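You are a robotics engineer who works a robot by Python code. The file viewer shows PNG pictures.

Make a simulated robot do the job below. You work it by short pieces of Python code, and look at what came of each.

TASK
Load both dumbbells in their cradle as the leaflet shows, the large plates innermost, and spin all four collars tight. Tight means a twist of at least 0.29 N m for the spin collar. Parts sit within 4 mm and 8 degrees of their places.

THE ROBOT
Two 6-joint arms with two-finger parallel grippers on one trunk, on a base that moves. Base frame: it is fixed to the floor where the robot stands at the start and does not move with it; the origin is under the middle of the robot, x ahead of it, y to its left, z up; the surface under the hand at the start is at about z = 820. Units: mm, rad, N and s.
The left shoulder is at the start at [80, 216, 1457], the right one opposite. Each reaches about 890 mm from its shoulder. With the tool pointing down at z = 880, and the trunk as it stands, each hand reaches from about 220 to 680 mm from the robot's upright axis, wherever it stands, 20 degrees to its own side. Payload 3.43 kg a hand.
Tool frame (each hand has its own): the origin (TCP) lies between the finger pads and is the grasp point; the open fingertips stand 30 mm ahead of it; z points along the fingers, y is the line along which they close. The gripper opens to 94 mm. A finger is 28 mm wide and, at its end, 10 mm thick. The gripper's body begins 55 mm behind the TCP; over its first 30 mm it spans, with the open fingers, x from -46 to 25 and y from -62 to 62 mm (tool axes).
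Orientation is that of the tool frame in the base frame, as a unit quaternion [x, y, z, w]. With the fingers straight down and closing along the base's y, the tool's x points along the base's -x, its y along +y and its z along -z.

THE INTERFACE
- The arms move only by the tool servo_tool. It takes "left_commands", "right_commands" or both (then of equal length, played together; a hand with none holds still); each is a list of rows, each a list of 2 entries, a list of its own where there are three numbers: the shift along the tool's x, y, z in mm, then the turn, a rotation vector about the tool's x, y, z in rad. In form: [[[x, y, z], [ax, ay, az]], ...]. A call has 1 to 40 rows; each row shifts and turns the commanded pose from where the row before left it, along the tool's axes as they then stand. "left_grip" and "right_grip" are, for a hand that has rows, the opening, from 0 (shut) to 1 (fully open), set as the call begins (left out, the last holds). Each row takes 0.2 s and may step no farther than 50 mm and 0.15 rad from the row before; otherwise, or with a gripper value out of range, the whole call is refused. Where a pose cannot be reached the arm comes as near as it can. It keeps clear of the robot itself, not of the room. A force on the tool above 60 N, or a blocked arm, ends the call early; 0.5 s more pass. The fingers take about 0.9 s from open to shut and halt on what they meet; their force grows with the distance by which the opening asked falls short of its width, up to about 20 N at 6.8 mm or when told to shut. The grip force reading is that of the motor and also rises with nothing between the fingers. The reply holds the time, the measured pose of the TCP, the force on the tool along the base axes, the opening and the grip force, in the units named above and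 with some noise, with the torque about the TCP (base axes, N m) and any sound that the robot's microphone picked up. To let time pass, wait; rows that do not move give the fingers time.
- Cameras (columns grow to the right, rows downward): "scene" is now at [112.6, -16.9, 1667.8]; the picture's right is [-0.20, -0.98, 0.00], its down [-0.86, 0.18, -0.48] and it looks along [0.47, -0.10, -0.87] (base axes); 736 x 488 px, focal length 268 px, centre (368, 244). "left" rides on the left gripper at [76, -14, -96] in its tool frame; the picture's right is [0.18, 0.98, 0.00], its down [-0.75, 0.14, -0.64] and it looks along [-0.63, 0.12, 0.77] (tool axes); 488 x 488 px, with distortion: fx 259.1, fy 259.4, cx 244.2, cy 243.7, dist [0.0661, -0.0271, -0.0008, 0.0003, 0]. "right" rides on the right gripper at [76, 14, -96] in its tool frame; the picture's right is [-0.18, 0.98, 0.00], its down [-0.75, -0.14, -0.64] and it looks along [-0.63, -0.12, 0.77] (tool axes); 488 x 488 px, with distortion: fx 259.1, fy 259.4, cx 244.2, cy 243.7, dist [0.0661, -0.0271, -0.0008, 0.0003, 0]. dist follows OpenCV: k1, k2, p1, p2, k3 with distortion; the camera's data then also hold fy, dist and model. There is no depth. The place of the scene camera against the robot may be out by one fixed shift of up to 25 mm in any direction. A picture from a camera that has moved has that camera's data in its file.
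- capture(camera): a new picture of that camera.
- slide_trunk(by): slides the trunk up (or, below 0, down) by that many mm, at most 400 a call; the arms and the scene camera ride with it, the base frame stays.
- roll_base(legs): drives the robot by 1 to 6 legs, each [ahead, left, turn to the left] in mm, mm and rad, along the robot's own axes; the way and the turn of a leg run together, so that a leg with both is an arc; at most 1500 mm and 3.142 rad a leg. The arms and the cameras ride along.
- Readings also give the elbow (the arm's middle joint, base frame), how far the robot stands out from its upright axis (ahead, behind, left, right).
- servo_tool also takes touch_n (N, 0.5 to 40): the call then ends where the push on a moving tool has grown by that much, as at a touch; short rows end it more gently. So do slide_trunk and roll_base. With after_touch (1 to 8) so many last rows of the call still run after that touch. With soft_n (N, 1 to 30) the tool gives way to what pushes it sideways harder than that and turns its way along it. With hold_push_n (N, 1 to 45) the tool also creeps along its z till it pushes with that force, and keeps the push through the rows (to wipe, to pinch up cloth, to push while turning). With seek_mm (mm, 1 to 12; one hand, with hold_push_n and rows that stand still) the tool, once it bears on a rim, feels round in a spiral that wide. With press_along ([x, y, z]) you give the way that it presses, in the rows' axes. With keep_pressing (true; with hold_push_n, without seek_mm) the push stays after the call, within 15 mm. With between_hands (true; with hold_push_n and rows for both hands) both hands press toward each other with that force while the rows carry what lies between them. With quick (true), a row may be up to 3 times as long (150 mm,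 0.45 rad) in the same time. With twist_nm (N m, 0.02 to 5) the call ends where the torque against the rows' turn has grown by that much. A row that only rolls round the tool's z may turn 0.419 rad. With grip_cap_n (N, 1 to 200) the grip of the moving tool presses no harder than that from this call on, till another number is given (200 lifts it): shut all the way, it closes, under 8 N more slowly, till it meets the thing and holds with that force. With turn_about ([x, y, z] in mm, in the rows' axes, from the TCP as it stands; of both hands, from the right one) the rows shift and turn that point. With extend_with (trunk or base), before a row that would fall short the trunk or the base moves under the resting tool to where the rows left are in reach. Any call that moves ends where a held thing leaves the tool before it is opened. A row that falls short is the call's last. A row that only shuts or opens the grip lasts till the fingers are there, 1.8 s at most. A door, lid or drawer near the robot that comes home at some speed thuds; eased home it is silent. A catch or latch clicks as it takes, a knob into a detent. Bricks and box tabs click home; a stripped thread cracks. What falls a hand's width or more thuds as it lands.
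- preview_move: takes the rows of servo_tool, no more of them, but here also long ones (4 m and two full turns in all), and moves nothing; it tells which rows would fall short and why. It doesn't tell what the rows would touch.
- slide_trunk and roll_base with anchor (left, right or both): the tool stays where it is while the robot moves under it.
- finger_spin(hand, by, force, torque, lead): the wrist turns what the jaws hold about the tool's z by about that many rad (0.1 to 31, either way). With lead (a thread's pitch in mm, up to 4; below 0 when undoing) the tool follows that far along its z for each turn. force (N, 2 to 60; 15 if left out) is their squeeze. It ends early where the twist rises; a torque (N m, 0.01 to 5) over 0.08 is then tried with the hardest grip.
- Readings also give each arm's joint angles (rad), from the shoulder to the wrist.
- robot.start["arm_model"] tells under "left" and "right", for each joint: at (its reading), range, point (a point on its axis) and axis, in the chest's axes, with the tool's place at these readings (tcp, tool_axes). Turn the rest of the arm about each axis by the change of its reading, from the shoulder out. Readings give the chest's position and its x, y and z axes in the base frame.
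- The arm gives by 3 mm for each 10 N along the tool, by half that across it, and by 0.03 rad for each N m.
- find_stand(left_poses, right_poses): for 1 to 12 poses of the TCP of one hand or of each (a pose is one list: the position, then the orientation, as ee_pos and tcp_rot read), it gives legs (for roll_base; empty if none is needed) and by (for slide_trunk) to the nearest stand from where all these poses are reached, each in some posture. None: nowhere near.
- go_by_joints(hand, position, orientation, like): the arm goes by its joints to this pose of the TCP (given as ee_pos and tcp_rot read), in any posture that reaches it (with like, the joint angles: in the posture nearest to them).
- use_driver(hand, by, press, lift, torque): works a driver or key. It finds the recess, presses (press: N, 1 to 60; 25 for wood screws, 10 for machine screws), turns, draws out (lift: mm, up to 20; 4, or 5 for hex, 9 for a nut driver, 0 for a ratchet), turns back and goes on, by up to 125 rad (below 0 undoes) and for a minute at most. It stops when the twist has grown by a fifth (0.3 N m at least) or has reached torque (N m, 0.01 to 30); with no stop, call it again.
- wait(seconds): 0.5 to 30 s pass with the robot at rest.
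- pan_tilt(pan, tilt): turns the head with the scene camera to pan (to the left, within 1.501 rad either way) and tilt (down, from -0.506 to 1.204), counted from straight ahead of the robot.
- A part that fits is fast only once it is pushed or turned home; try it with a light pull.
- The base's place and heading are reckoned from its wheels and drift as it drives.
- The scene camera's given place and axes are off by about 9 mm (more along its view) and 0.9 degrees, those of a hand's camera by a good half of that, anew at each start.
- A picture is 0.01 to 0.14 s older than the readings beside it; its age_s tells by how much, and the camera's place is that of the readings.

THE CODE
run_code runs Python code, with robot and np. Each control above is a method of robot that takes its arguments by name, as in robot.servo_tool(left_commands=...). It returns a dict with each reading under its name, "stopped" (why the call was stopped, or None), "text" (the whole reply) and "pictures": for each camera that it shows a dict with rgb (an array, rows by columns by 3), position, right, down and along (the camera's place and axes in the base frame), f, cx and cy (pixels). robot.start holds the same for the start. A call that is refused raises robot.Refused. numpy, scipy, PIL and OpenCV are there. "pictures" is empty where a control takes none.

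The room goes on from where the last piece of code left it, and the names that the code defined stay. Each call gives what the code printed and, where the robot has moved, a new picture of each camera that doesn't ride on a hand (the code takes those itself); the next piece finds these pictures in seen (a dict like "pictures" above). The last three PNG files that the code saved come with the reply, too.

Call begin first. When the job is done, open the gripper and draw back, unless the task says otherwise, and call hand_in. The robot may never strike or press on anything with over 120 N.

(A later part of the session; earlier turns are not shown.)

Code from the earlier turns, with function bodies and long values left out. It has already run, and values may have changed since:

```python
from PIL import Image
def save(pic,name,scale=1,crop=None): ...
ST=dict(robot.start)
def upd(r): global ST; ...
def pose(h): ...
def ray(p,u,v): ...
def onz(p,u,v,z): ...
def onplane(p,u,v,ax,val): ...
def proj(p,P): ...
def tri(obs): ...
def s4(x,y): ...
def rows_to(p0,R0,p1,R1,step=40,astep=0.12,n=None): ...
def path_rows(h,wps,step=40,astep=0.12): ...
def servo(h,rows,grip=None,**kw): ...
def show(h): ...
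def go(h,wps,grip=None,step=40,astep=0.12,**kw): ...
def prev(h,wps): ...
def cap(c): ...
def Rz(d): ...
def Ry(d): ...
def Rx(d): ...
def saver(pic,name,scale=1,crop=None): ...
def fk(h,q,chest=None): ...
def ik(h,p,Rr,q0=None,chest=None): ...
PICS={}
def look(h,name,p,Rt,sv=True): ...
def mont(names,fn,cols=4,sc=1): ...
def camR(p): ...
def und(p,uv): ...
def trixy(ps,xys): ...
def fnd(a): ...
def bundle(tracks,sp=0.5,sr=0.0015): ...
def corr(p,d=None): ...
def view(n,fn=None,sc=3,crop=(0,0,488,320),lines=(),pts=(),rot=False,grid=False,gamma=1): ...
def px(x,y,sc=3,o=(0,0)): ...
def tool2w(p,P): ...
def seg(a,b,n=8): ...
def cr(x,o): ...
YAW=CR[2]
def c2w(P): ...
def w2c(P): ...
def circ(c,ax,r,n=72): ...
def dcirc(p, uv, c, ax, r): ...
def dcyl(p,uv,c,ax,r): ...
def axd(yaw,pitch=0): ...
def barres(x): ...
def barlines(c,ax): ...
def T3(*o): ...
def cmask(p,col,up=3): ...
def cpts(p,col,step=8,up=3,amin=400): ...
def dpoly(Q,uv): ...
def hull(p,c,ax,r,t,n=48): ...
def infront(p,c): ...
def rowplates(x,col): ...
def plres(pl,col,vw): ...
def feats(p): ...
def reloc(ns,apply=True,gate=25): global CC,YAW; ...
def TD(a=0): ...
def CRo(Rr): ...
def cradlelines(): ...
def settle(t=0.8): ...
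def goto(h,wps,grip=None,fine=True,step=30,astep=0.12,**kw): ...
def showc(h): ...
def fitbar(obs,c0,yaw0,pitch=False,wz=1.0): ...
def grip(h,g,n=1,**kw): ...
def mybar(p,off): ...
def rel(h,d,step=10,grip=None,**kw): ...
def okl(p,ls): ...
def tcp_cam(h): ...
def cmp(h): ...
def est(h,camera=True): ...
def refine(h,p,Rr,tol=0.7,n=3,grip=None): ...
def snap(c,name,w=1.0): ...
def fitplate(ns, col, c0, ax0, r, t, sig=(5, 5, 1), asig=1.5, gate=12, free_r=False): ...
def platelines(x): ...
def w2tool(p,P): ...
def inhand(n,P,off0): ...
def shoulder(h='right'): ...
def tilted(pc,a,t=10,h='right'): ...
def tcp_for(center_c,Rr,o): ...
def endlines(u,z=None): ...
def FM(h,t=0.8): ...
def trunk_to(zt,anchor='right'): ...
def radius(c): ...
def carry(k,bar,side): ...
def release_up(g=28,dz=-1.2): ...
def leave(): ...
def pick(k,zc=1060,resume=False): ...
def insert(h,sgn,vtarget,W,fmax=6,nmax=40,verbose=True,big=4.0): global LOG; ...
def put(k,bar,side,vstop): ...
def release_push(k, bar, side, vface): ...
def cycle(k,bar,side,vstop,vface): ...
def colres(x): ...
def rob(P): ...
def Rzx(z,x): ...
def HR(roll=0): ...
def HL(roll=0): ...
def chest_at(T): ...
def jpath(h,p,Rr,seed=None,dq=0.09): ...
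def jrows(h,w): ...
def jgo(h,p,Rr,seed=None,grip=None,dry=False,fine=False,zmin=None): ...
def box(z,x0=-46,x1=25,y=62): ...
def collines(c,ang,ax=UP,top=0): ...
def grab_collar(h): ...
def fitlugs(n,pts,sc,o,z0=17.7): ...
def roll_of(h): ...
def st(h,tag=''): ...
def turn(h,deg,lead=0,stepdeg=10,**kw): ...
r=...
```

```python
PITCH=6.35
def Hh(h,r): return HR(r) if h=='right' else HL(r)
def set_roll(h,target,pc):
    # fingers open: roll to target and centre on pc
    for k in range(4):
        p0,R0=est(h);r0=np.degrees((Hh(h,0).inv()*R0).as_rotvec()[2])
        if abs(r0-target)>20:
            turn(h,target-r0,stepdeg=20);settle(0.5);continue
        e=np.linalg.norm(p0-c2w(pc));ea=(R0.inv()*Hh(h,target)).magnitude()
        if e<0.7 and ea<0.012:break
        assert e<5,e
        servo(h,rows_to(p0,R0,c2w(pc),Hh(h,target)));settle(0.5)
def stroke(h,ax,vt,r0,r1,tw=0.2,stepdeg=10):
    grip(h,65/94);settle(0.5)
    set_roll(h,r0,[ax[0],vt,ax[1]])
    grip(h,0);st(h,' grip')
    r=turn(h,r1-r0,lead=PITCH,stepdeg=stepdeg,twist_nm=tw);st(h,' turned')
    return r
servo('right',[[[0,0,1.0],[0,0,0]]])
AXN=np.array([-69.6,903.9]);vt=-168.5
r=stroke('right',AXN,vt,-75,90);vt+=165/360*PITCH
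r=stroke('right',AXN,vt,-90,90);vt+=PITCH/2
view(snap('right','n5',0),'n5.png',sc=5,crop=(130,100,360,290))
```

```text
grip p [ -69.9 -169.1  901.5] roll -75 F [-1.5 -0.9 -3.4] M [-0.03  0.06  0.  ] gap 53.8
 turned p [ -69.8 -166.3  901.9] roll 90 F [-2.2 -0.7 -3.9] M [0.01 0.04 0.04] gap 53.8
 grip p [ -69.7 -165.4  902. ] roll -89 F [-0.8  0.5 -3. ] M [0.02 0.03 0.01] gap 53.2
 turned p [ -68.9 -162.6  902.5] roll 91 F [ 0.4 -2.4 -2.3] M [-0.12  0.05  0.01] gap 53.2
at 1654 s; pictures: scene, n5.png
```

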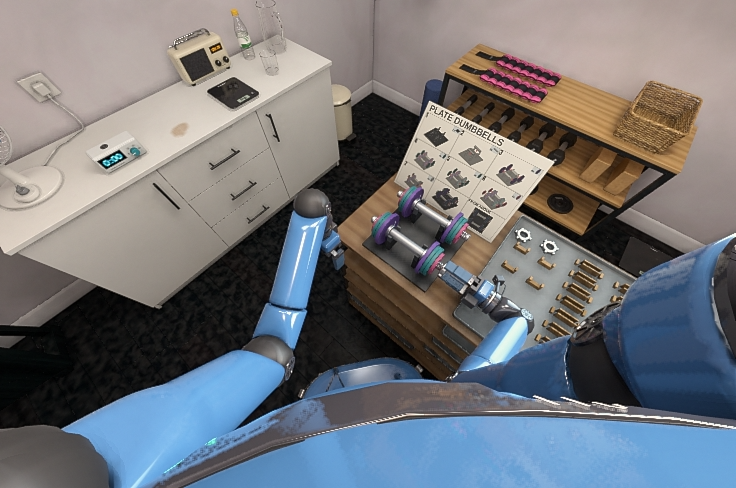

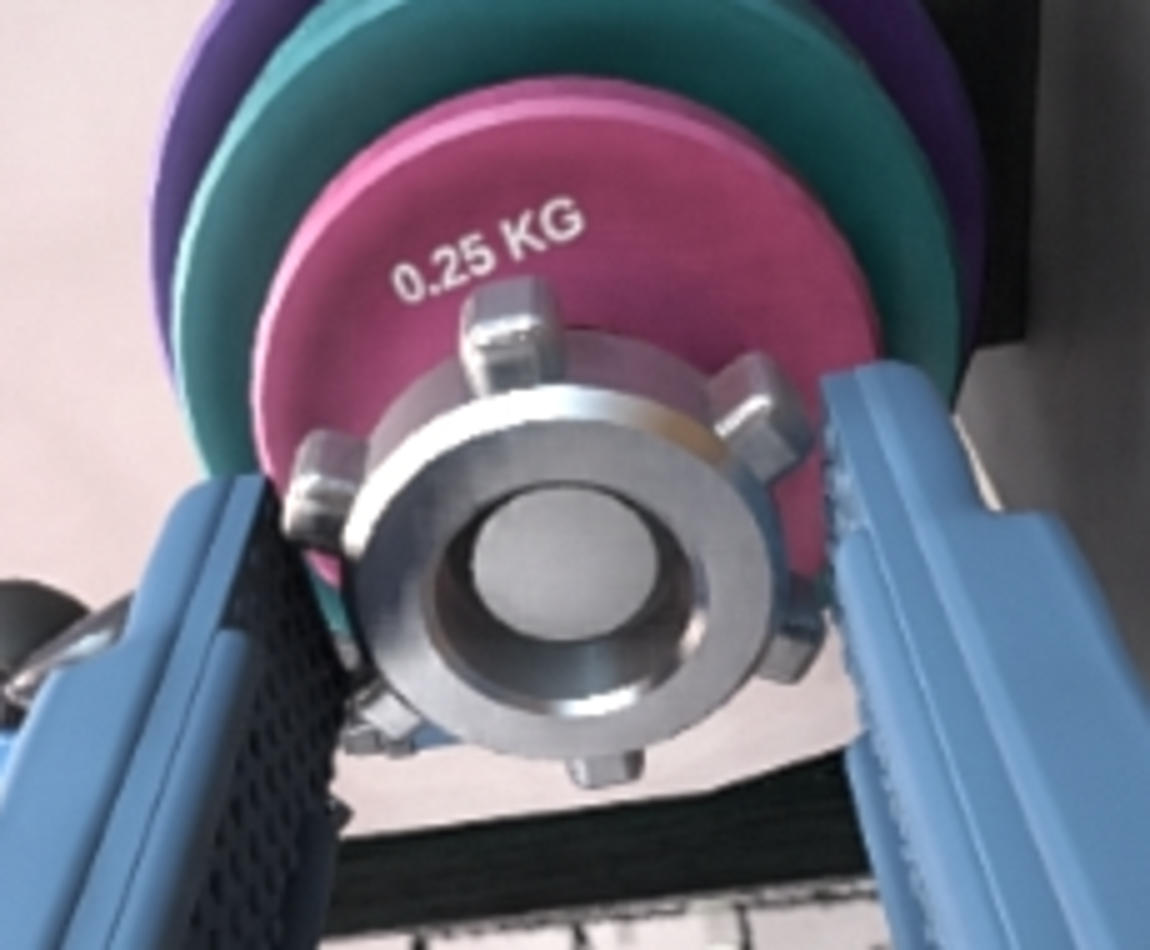

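```python
AXN=np.array([-69.6,902.0])
for i in range(7):
    r=stroke('right',AXN,vt,-90,90,tw=0.2)
    if r['stopped']:break
    vt+=PITCH/2
print(vt)
view(snap('right','n5',0),'n5.png',sc=5,crop=(130,100,360,290))
```

```text
grip p [ -69.9 -162.2  902. ] roll -90 F [1.  0.1 1.1] M [0.01 0.03 0.  ] gap 53.6
 turned p [ -68.7 -158.9  902.8] roll 90 F [ 3.9 -3.1  0. ] M [ 0.08 -0.02 -0.24] gap 53.6
 grip p [ -68.4 -159.3  901.6] roll -90 F [-0.3 -0.6  1.6] M [-0.03  0.04  0.04] gap 53.6
 turned p [ -69.8 -156.8  902.7] roll 90 F [-1.8  0.  -0.2] M [ 0.08 -0.    0.04] gap 53.6
 grip p [ -69.  -155.2  901.8] roll -90 F [0.1 0.9 1.3] M [ 0.02 -0.03  0.  ] gap 53.5
 turned p [ -68.2 -153.   901.2] roll 90 F [0.  0.  4.6] M [-0.19 -0.08  0.05] gap 53.5
 grip p [ -71.3 -152.8  901.9] roll -90 F [-0.3  1.   1.4] M [-0.   -0.01 -0.01] gap 53.4
 turned p [ -67.9 -150.6  902.6] roll 90 F [ 4.2 -0.3 -0.9] M [ 0.   -0.05  0.02] gap 53.4
 grip p [ -69.9 -149.6  902.5] roll -90 F [-0.8  0.1 -0.2] M [ 0.17  0.04 -0.01] gap 53.7
 turned p [ -68.8 -146.6  901.6] roll 90 F [ 2.6  0.7 -0.4] M [ 0.02 -0.03 -0.27] gap 53.7
 grip p [ -69.2 -146.2  902.3] roll -90 F [ 0.7 -1.1  1.3] M [-0.11  0.04  0.11] gap 53.5
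STOPPED stopped in row 12 (right hand): the torque grew by the amount asked; the commanded pose is now the measured one
 turned p [ -70.1 -144.1  902.2] roll 9 F [-2.1 -0.  -0.8] M [ 0.21 -0.02  0.29] gap 53.4
-146.53958333333327
at 1729 s; pictures: scene, n5.png
```

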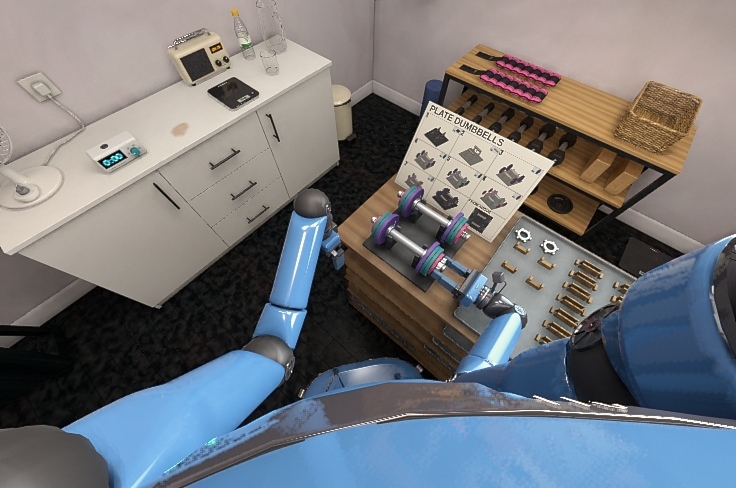

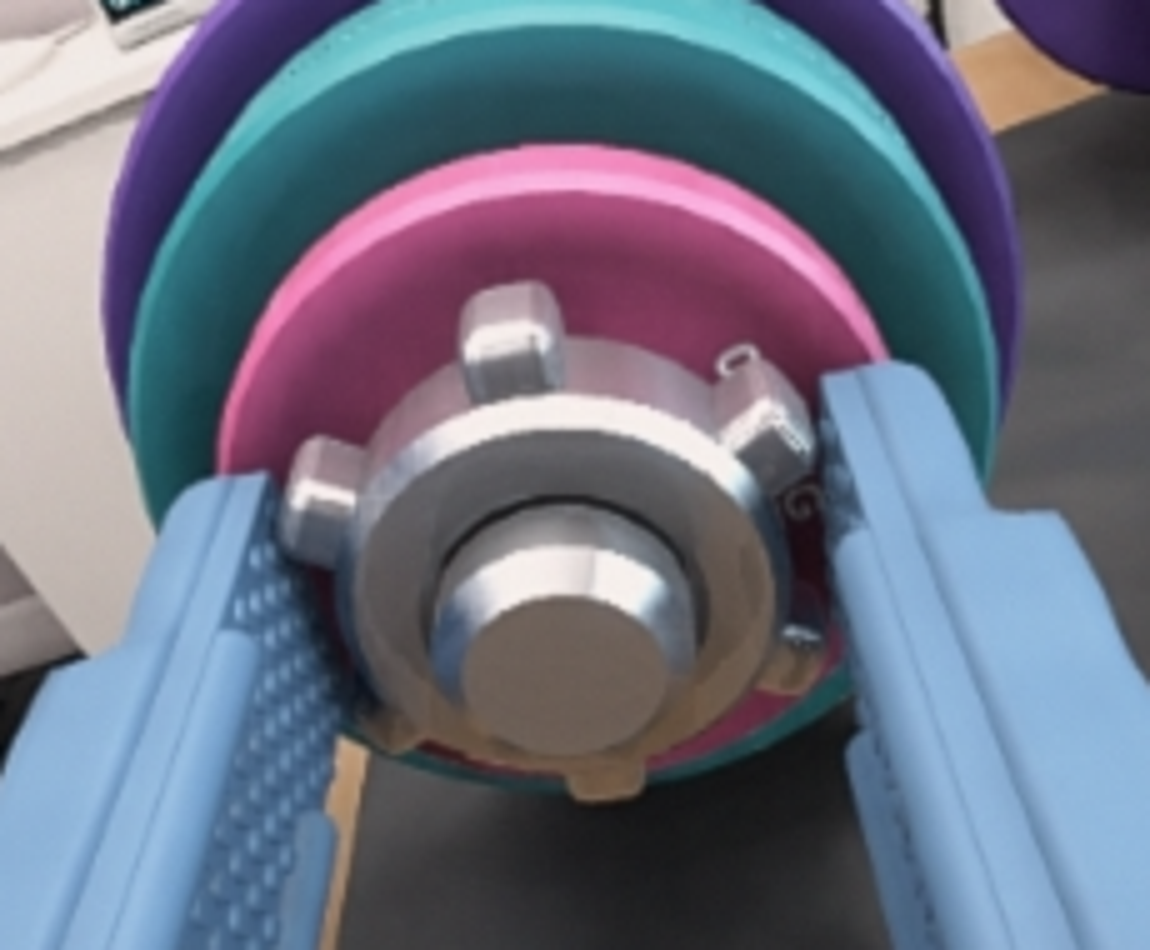

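```python
def tq(h,t=1.0):
    r=settle(t);Rr=pose(h)[1];M=np.array(ST[h+'_moment']);F=np.array(ST[h+'_force'])
    return -(Rr.inv().apply(M)[2]),Rr.inv().apply(F),r
for i in range(12):
    r=turn('right',2,lead=PITCH)
    T,F,r2=tq('right');print(i,'roll %.1f'%roll_of('right'),'twist %.3f'%T,F.round(1),ST['right_finger_gap'],[l for l in (r['text']+r2['text']).split('\n') if 'sound' in l or 'heard' in l])
    if T>0.40:break
view(snap('right','n6',0),'n6.png',sc=5,crop=(130,100,360,290))
```

```text
0 roll 11.0 twist 0.081 [ 1.2 -1.7  1.8] 53.3 []
1 roll 13.0 twist 0.074 [ 3.2  0.2 -0.4] 53.2 []
2 roll 14.9 twist 0.056 [2.9 2.  1.3] 53.2 []
3 roll 16.8 twist 0.205 [ 2.6  2.7 -0.1] 53.4 []
4 roll 19.2 twist 0.083 [2.1 4.2 1.8] 53.6 []
5 roll 21.1 twist 0.141 [3.2 3.6 3.4] 53.4 []
6 roll 23.2 twist 0.067 [2.6 1.2 1.4] 53.5 []
7 roll 25.2 twist 0.056 [3.1 2.  0.5] 53.2 []
8 roll 27.1 twist 0.095 [ 3.5  1.7 -0.2] 53.7 []
9 roll 28.9 twist 0.276 [ 2.1  2.1 -1.1] 53.7 []
10 roll 30.7 twist 0.309 [ 2.7  2.2 -0. ] 53.5 []
11 roll 32.8 twist 0.265 [ 1.5  0.9 -1.6] 53.5 []
at 1747 s; pictures: scene, n6.png
```

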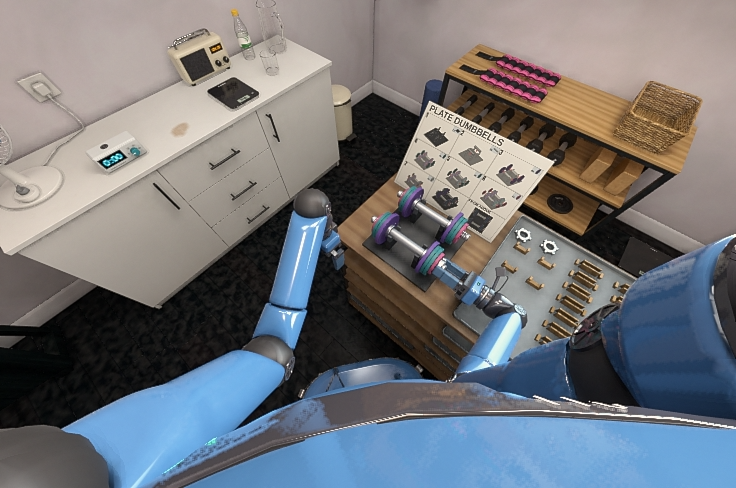

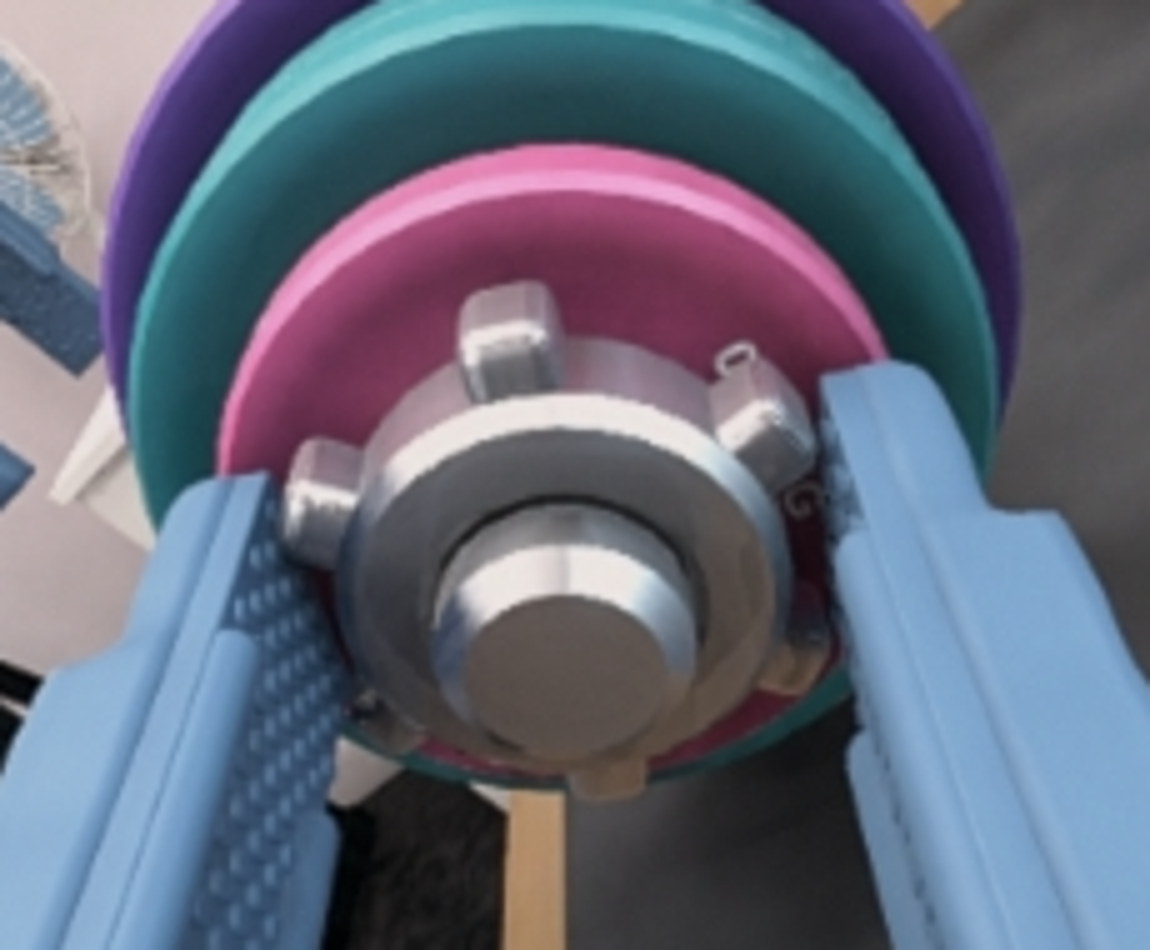

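```python
showc('left')
goto('left',[tilted([-230,90,1020],-30,12,'left'),tilted([-120,10,1030],-90,6,'left'),(c2w([-70,0,1000]),TD(-90)),(c2w([-70,0,965]),TD(-90))],grip=52/94)
showc('left')
p=snap('left','q0',0)
view('q0','q0.png',lines=okl(p,barlines(c2w([-69.8,0,903]),axd(YAW+90))+cradlelines()))
```

```text
left c [-266.13  148.51  952.3 ] x [-1.    0.01  0.  ] z [-0.   -0.01 -1.  ] F [-0.8  0.7 -0.6] M [ 0.02  0.03 -0.01] gap 94.1 gf 0.0 q [-0.41  0.26  0.    1.67  0.01 -1.94 -0.49] trunk 1420.3
left c [-69.94  -0.24 964.6 ] x [0. 1. 0.] z [ 0.  0. -1.] F [-0.6  0.4  0.1] M [-0.01  0.01 -0.01] gap 52.0 gf 0.0 q [-0.81  0.72  0.    0.96 -0.   -1.68 -1.66] trunk 1420.3
at 1756 s; pictures: scene, q0.png
```

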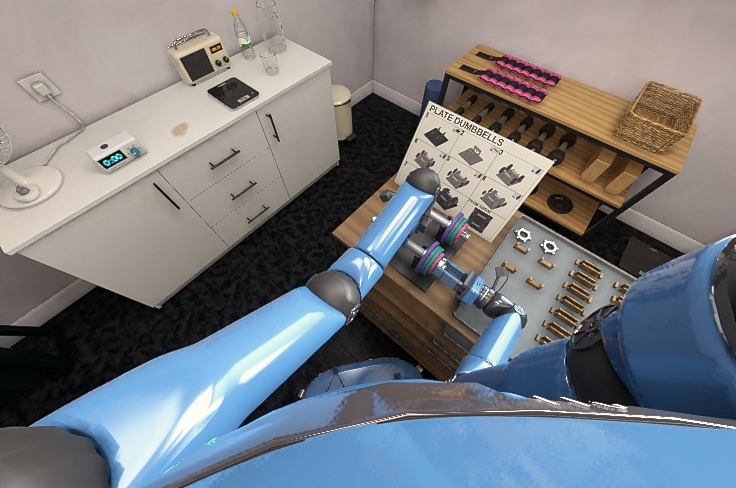

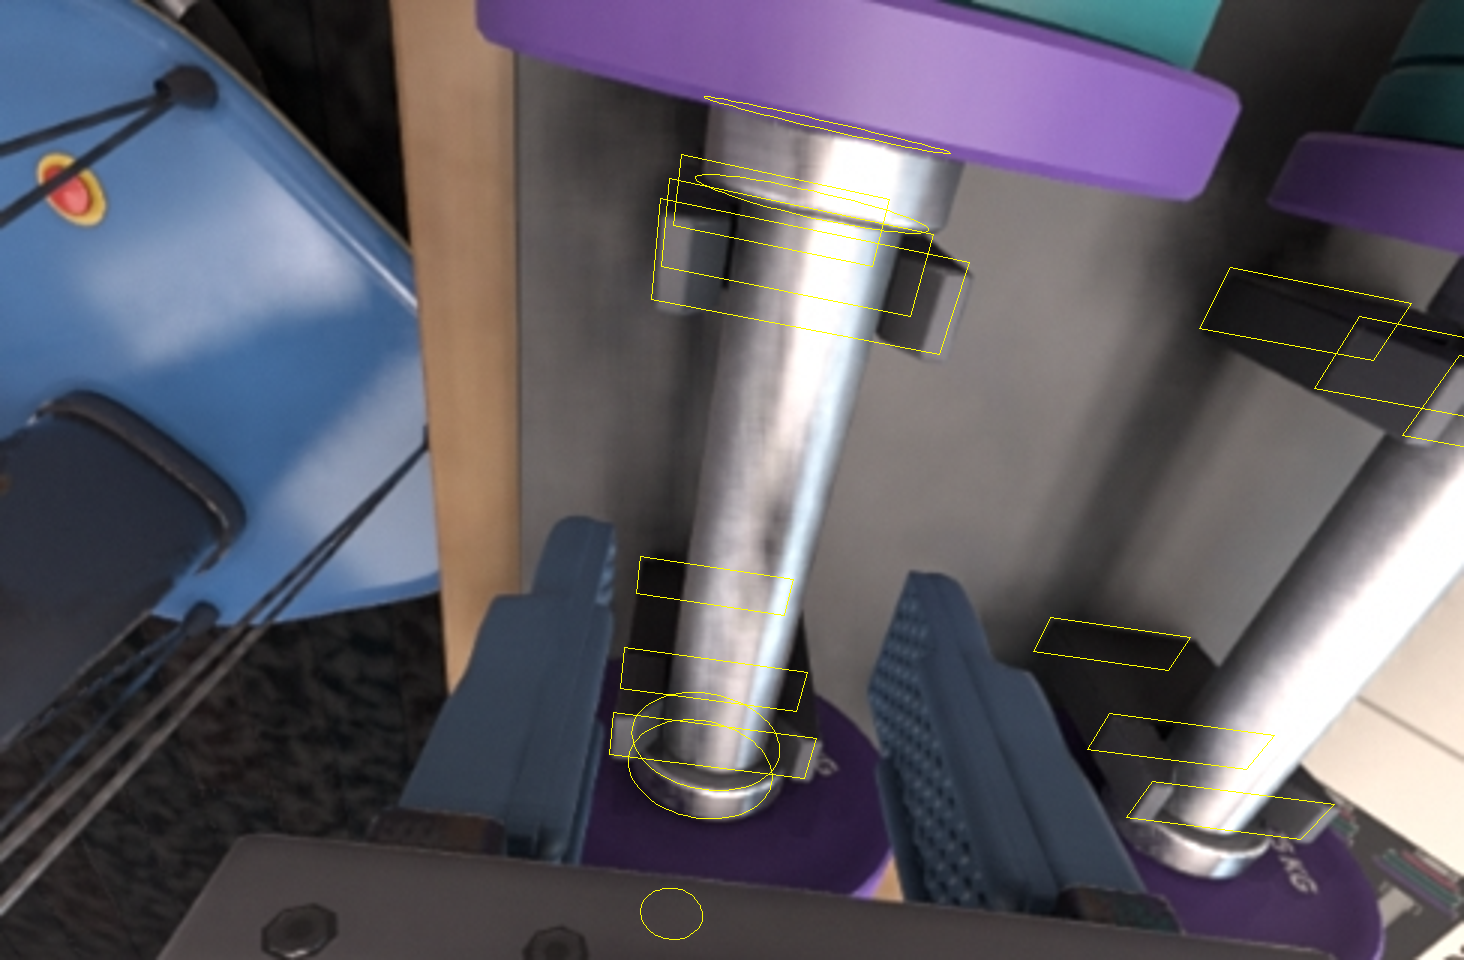

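```python
def hold_bar(h,u,a,press=8):
    r=goto(h,[(c2w([u,0,916]),TD(a))],step=10,touch_n=5);assert not r['stopped']
    grip(h,0);F,M=FM(h,1.0)
    for i in range(3):
        if abs(F[0])<2:break
        rel(h,[0.2*F[0],0,0]);F,M=FM(h,0.6)
    rel(h,[0,0,-0.3*press],1);F,M=FM(h,0.6);print('holding',F,M,ST[h+'_finger_gap'])
def barM(h):
    # moment on holding hand about the bar's axis (v)
    F=Rz(-YAW).apply(ST[h+'_force']);M=Rz(-YAW).apply(ST[h+'_moment']);r=np.array([0,0,pose(h)[0][2]-903.])
    return (M+np.cross(r,F))[1]
hold_bar('left',-68.7,-90)
def tighten(h,o,target=0.42,n=14,step=1.5):
    for i in range(n):
        r=turn(h,step,lead=PITCH)
        T,F,r2=tq(h);print(i,'roll %.1f'%roll_of(h),'twist %.3f'%T,F.round(1),ST[h+'_finger_gap'],'other %.2f'%barM(o) if o else '',[l for l in (r['text']+r2['text']).split('\n') if 'sound' in l or 'heard' in l or 'micro' in l])
        if T>target:break
    return T
snap('left','q1',0)
tighten('right','left',n=8)
view(snap('right','n6',0),'n6.png',sc=5,crop=(130,100,360,290));snap('left','q2',0)
Image.fromarray(np.hstack([np.array(view(n,sc=2)) for n in('q1','q2')])).save('q.png')
```

```text
holding [-3.18  1.57  4.9 ] [ 0.    0.07 -0.02] 28.1
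0 roll 34.0 twist 0.404 [3.3 0.6 2.7] 53.5 other -45.09 []
1 roll 35.3 twist 0.402 [1.  2.9 2.5] 53.5 other -33.06 []
2 roll 37.1 twist 0.394 [ 1.7  2.1 -1.1] 53.5 other -28.02 []
3 roll 38.7 twist 0.411 [ 0.1 -0.4  1.7] 53.5 other -13.15 []
4 roll 40.2 twist 0.221 [1.1 0.  0.6] 53.5 other -22.46 []
5 roll 41.8 twist 0.263 [1.8 1.5 0. ] 53.5 other -38.61 []
6 roll 43.1 twist 0.196 [0.9 0.7 0.5] 53.5 other -27.25 []
7 roll 44.9 twist 0.227 [ 1.1 -0.6  0. ] 53.5 other -32.77 []
at 1779 s; pictures: scene, n6.png, q.png
```

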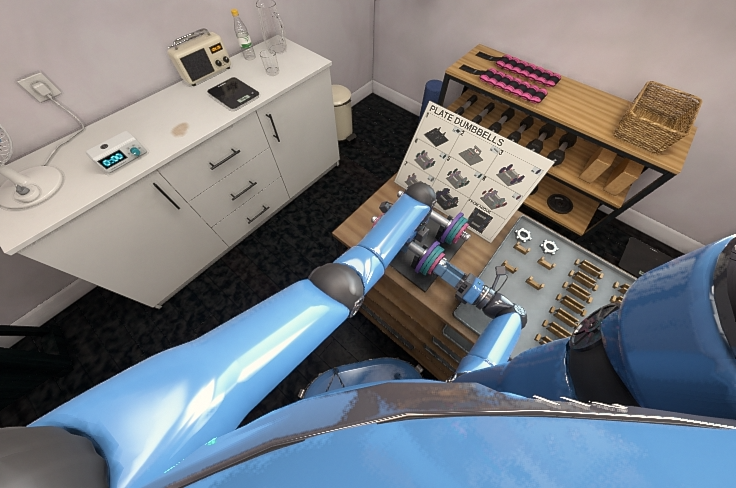

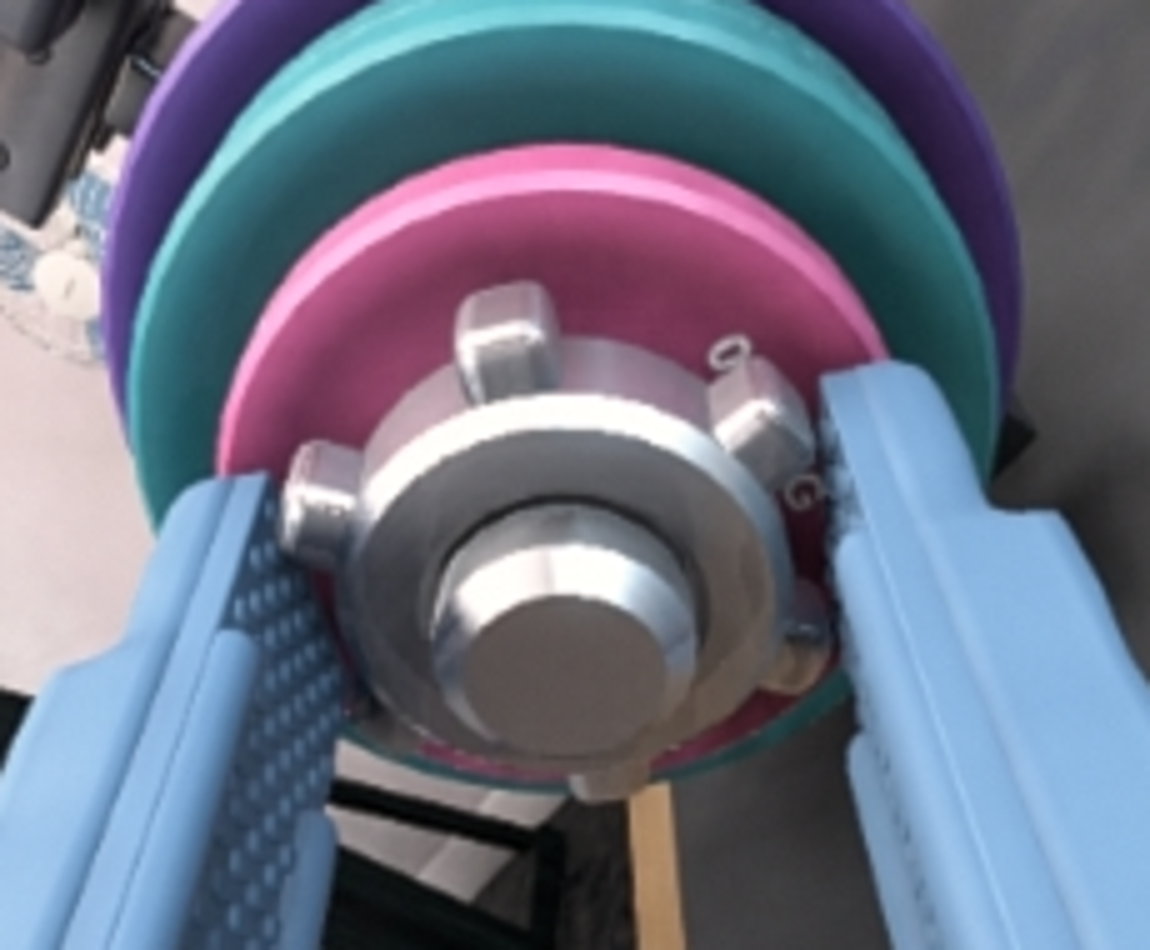

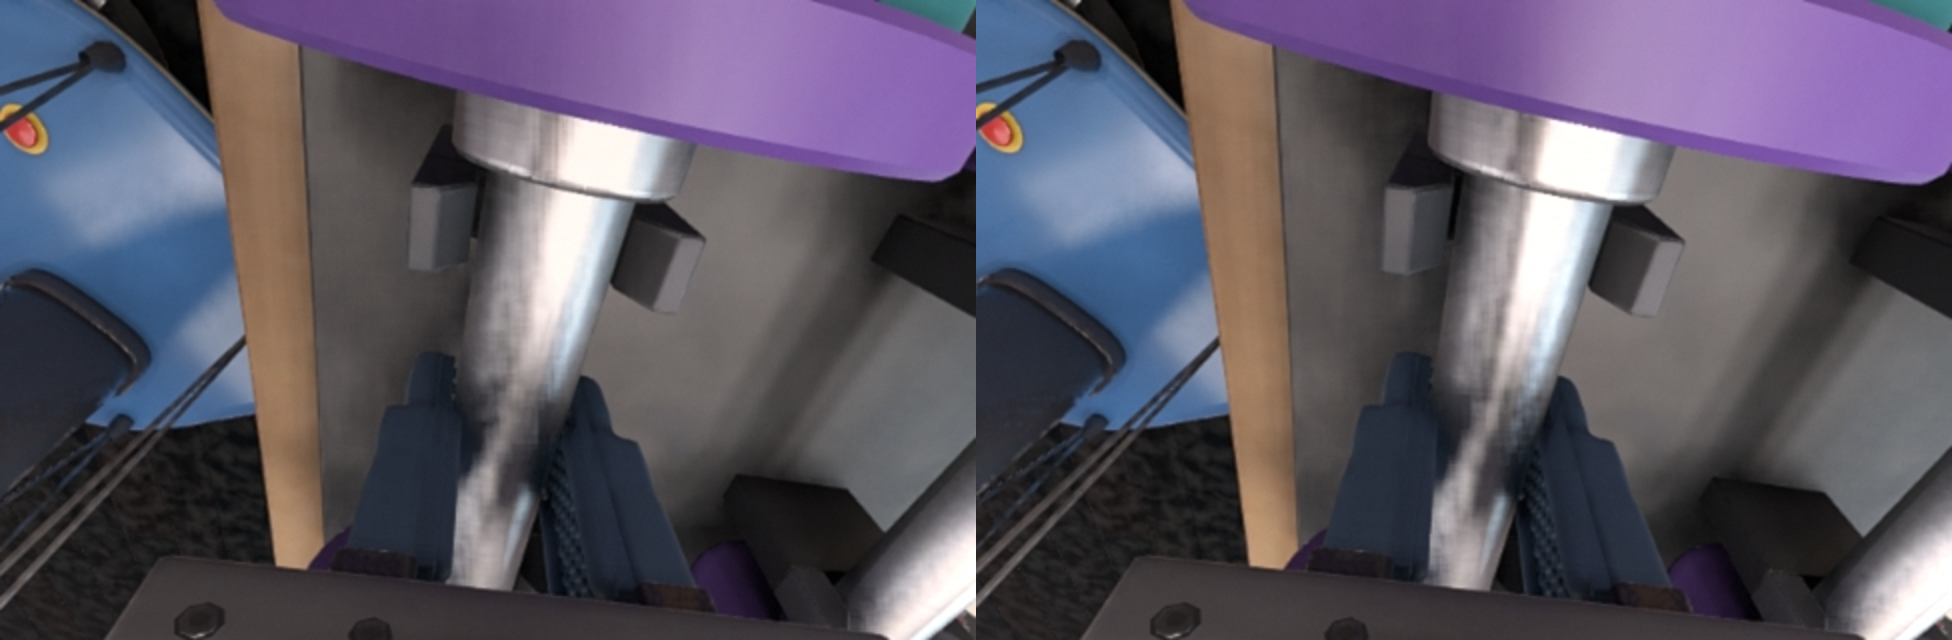

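```python
def barM(h):
    F=Rz(-YAW).apply(ST[h+'_force']);M=Rz(-YAW).apply(ST[h+'_moment']);r=np.array([0,0,pose(h)[0][2]-903.])/1000
    return (M+np.cross(r,F))[1]
r=settle(1.0);print(r['text']);print(barM('left'),list(ST.keys()))
a=np.array(view('q1',sc=5,crop=(190,30,360,200)));b=np.array(view('q2',sc=5,crop=(190,30,360,200)))
Image.fromarray(np.hstack([a,b])).save('q.png')
```

```text
time_s: 1780.0
left_ee_pos: [449.1, 172.3, 913.3]
left_tcp_rot: [0.643, 0.766, -0.002, -0.001]
left_force: [-2.8, -0.3, 1.4]
left_mean force: [-2.53, 0.15, 1.41]
left_moment: [-0.02, 0.21, 0.05]
left_finger_gap: 28.0
left_grip_force: 19.6
left_joint angles: [-0.803, 0.766, 0.0, 0.71, 0.0, -1.482, -1.662]
left_elbow: [148.1, 88.6, 1182.6]
right_ee_pos: [473.5, 30.1, 901.5]
right_tcp_rot: [-0.628, -0.324, -0.216, 0.674]
right_force: [1.6, -0.2, 1.6]
right_mean force: [1.02, -0.06, 0.9]
right_moment: [-0.01, -0.19, -0.03]
right_finger_gap: 53.5
right_grip_force: 20.5
right_joint angles: [0.997, -0.18, 0.0, 1.358, 1.536, -1.66, 1.962]
right_elbow: [230.1, -191.4, 1056.5]
trunk travel left (down, up): [-752.0, 88.0]
robot x, y, heading: [29.0, -155.8, 1.062]
stands out: [565.0, 353.0, 355.0, 488.0]
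chest position: [28.9, -154.9, 1420.8]
chest axes: [[0.4831, 0.8756, 0.0001], [-0.8756, 0.4831, -0.0002], [-0.0002, 0.0, 1.0]]
head pan, tilt: [-0.201, 1.065]
0.18138875998984774 ['stopped', 'text', 'time_s', 'left_ee_pos', 'left_tcp_rot', 'left_force', 'left_moment', 'left_finger_gap', 'left_grip_force', 'left_joint angles', 'left_elbow', 'right_ee_pos', 'right_tcp_rot', 'right_force', 'right_moment', 'right_finger_gap', 'right_grip_force', 'right_joint angles', 'right_elbow', 'trunk travel left (down, up)', 'robot x, y, heading', 'stands out', 'chest position', 'chest axes', 'head pan, tilt', 'pictures', 'arm_model', "left joints allow a turn about the tool's z of", 'left_mean force', 'right_mean force', "right joints allow a turn about the tool's z of", 'stopped in row 13 (right hand)', 'stopped in row 7 (right hand)', 'stopped in row 8 (right hand)', 'stopped in row 9 (right hand)', 'stopped in row 10 (right hand)', 'stopped in row 12 (right hand)', 'stopped in row 2 (right hand)', 'stopped in row 3 (right hand)', 'right hand out of reach, approached as far as the arm can']
at 1780 s; pictures: scene, q.png
```

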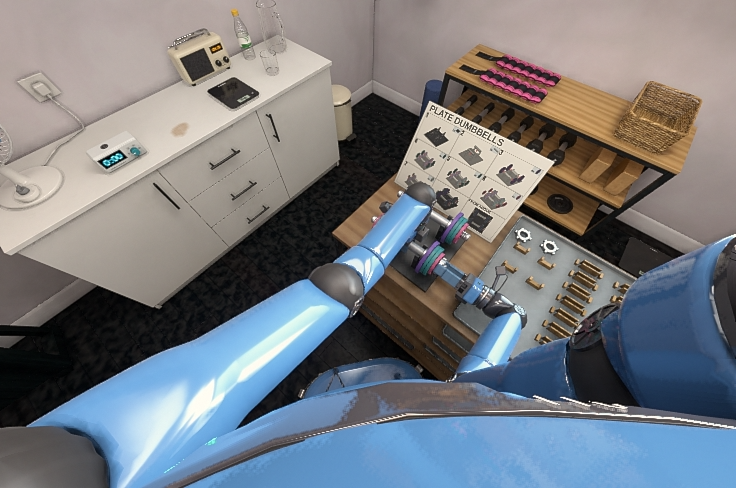

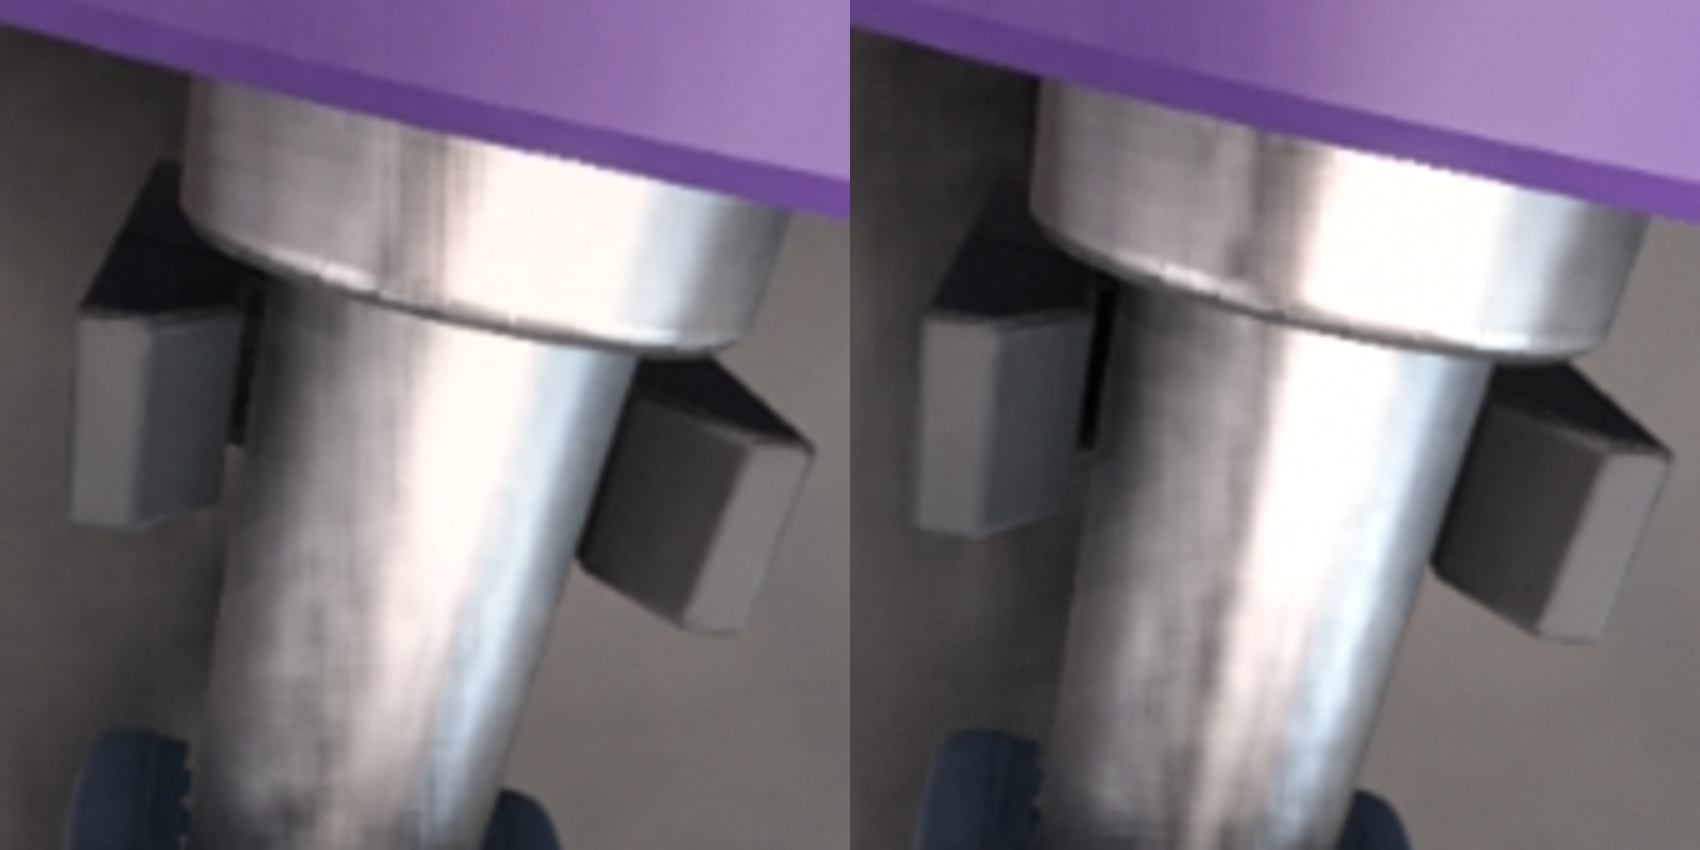

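```python
rel('left',[0,0,-3],1);print(FM('left',0.5))
T,F,_=tq('right',0.5);print('before',T)
r=turn('right',16,lead=0,stepdeg=1.0,twist_nm=float(0.5-T))
Rr=pose('right')[1];print('at end',-(Rr.inv().apply(ST['right_moment'])[2]),barM('left'),roll_of('right'));print(r['text'][-260:])
T,F,_=tq('right',0.5);print('after',T,barM('left'))
view(snap('right','n7',0),'n7.png',sc=5,crop=(130,100,360,290))
```

```text
(array([-4.36,  2.38,  7.8 ]), array([0.03, 0.16, 0.04]))
before 0.09049036821385516
STOPPED stopped in row 5 (right hand): the torque grew by the amount asked; the commanded pose is now the measured one
at end -0.05232566390076741 -0.0945725696123914 48.66188634523049
position: [30.9, -153.9, 1420.3]
chest axes: [[0.4832, 0.8755, 0.0], [-0.8755, 0.4832, -0.0001], [-0.0001, 0.0, 1.0]]
head pan, tilt: [-0.201, 1.065]
stopped in row 5 (right hand): the torque grew by the amount asked; the commanded pose is now the measured one
after -0.053264452607641746 -0.05931497611233624
at 1785 s; pictures: scene, n7.png
```

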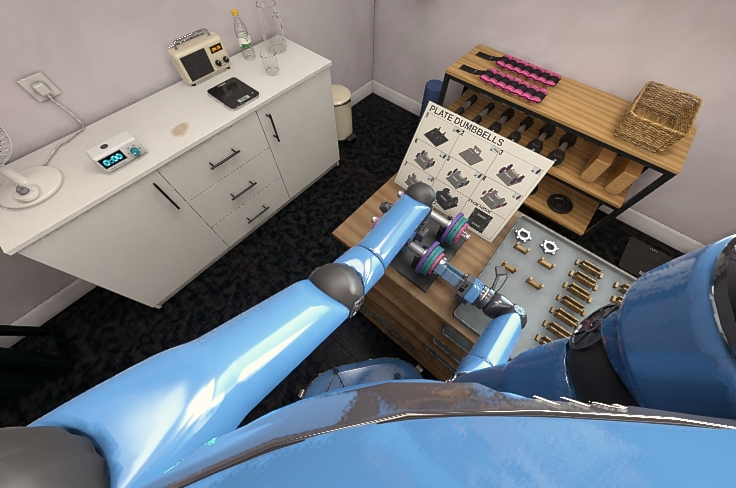

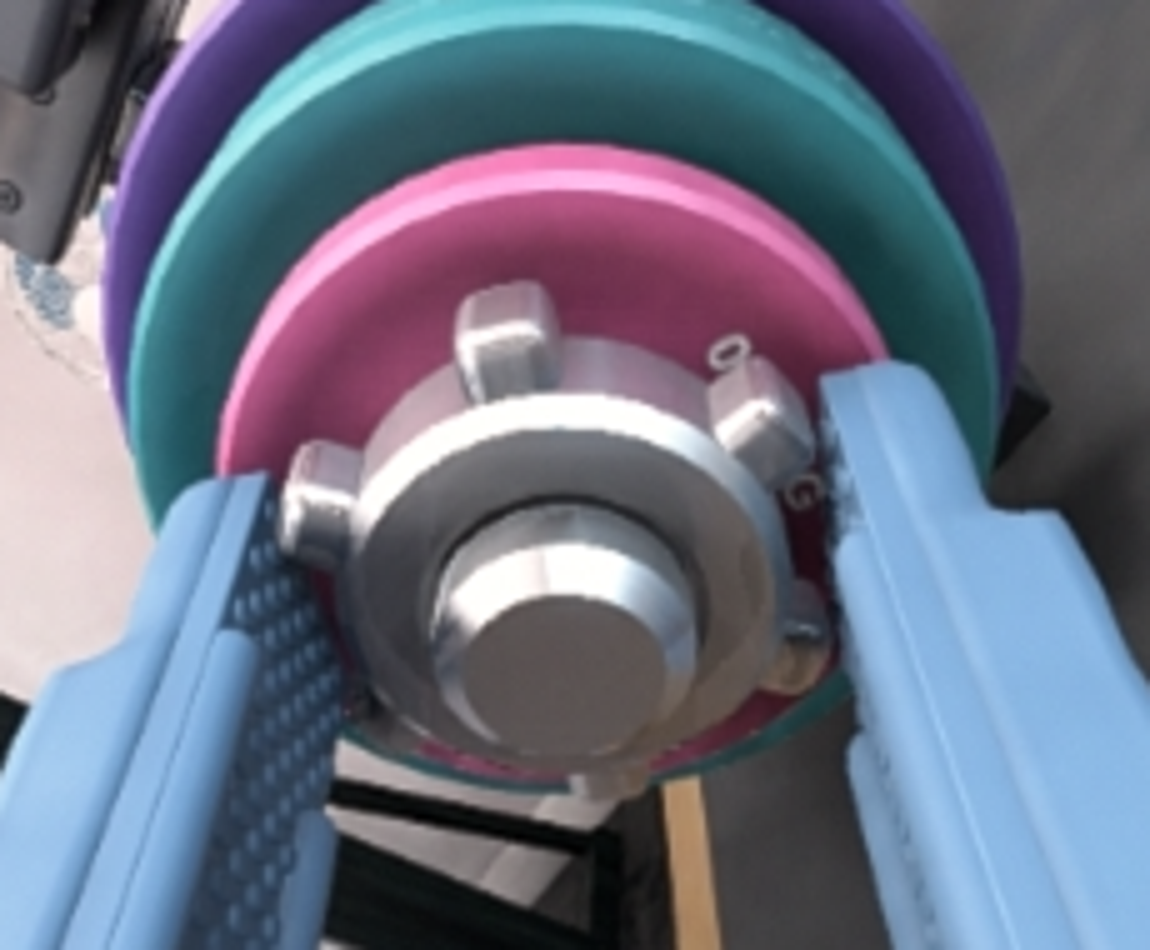

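```python
grip('right',66/94);settle(0.5)
rel('right',[0,-45,0],10,touch_n=5)
def unhold(h):
    rel(h,[0,0,2.5],1.5);grip(h,52/94);settle(0.5);p=w2c(pose(h)[0]);r=rel(h,[0,0,1000-p[2]],12,touch_n=5);assert not r['stopped']
unhold('left')
view(snap('left','q3',0.5),'q3.png',sc=2)
goto('left',[tilted([-120,10,1030],-90,6,'left'),tilted([-260,110,1030],-30,14,'left')],fine=False)
goto('right',[(c2w([-70,-190,902]),HR(0))],fine=False)
view(snap('right','n8',0.5),'n8.png',sc=2)
goto('right',[(c2w([-40,-215,980]),HR(0))],fine=False)
trunk_to(1500,None)
jgo('right',c2w([60,-300,1030]),TD(-70),[0.7,0,0,1.8,0,-1.8,1.3],grip=72/94,zmin=950)
goto('right',[tilted([230,-320,1010],-50,5)],fine=False)
trunk_to(1400,'right')
goto('right',[(c2w([262,-320,950]),TD(-20))],fine=False);snap('right','m0');showc('right')
view('m0','m0.png')
```

```text
right c [ 260.89 -320.39  951.8 ] x [-0.94  0.34  0.  ] z [-0.  0. -1.] F [-0.5 -0.1 -1.4] M [-0.01  0.01  0.  ] gap 72.7 gf 0.1 q [ 0.89  0.69  0.    1.03  0.   -1.72  0.35] trunk 1400.1
at 1816 s; pictures: scene, q3.png, n8.png, m0.png
```

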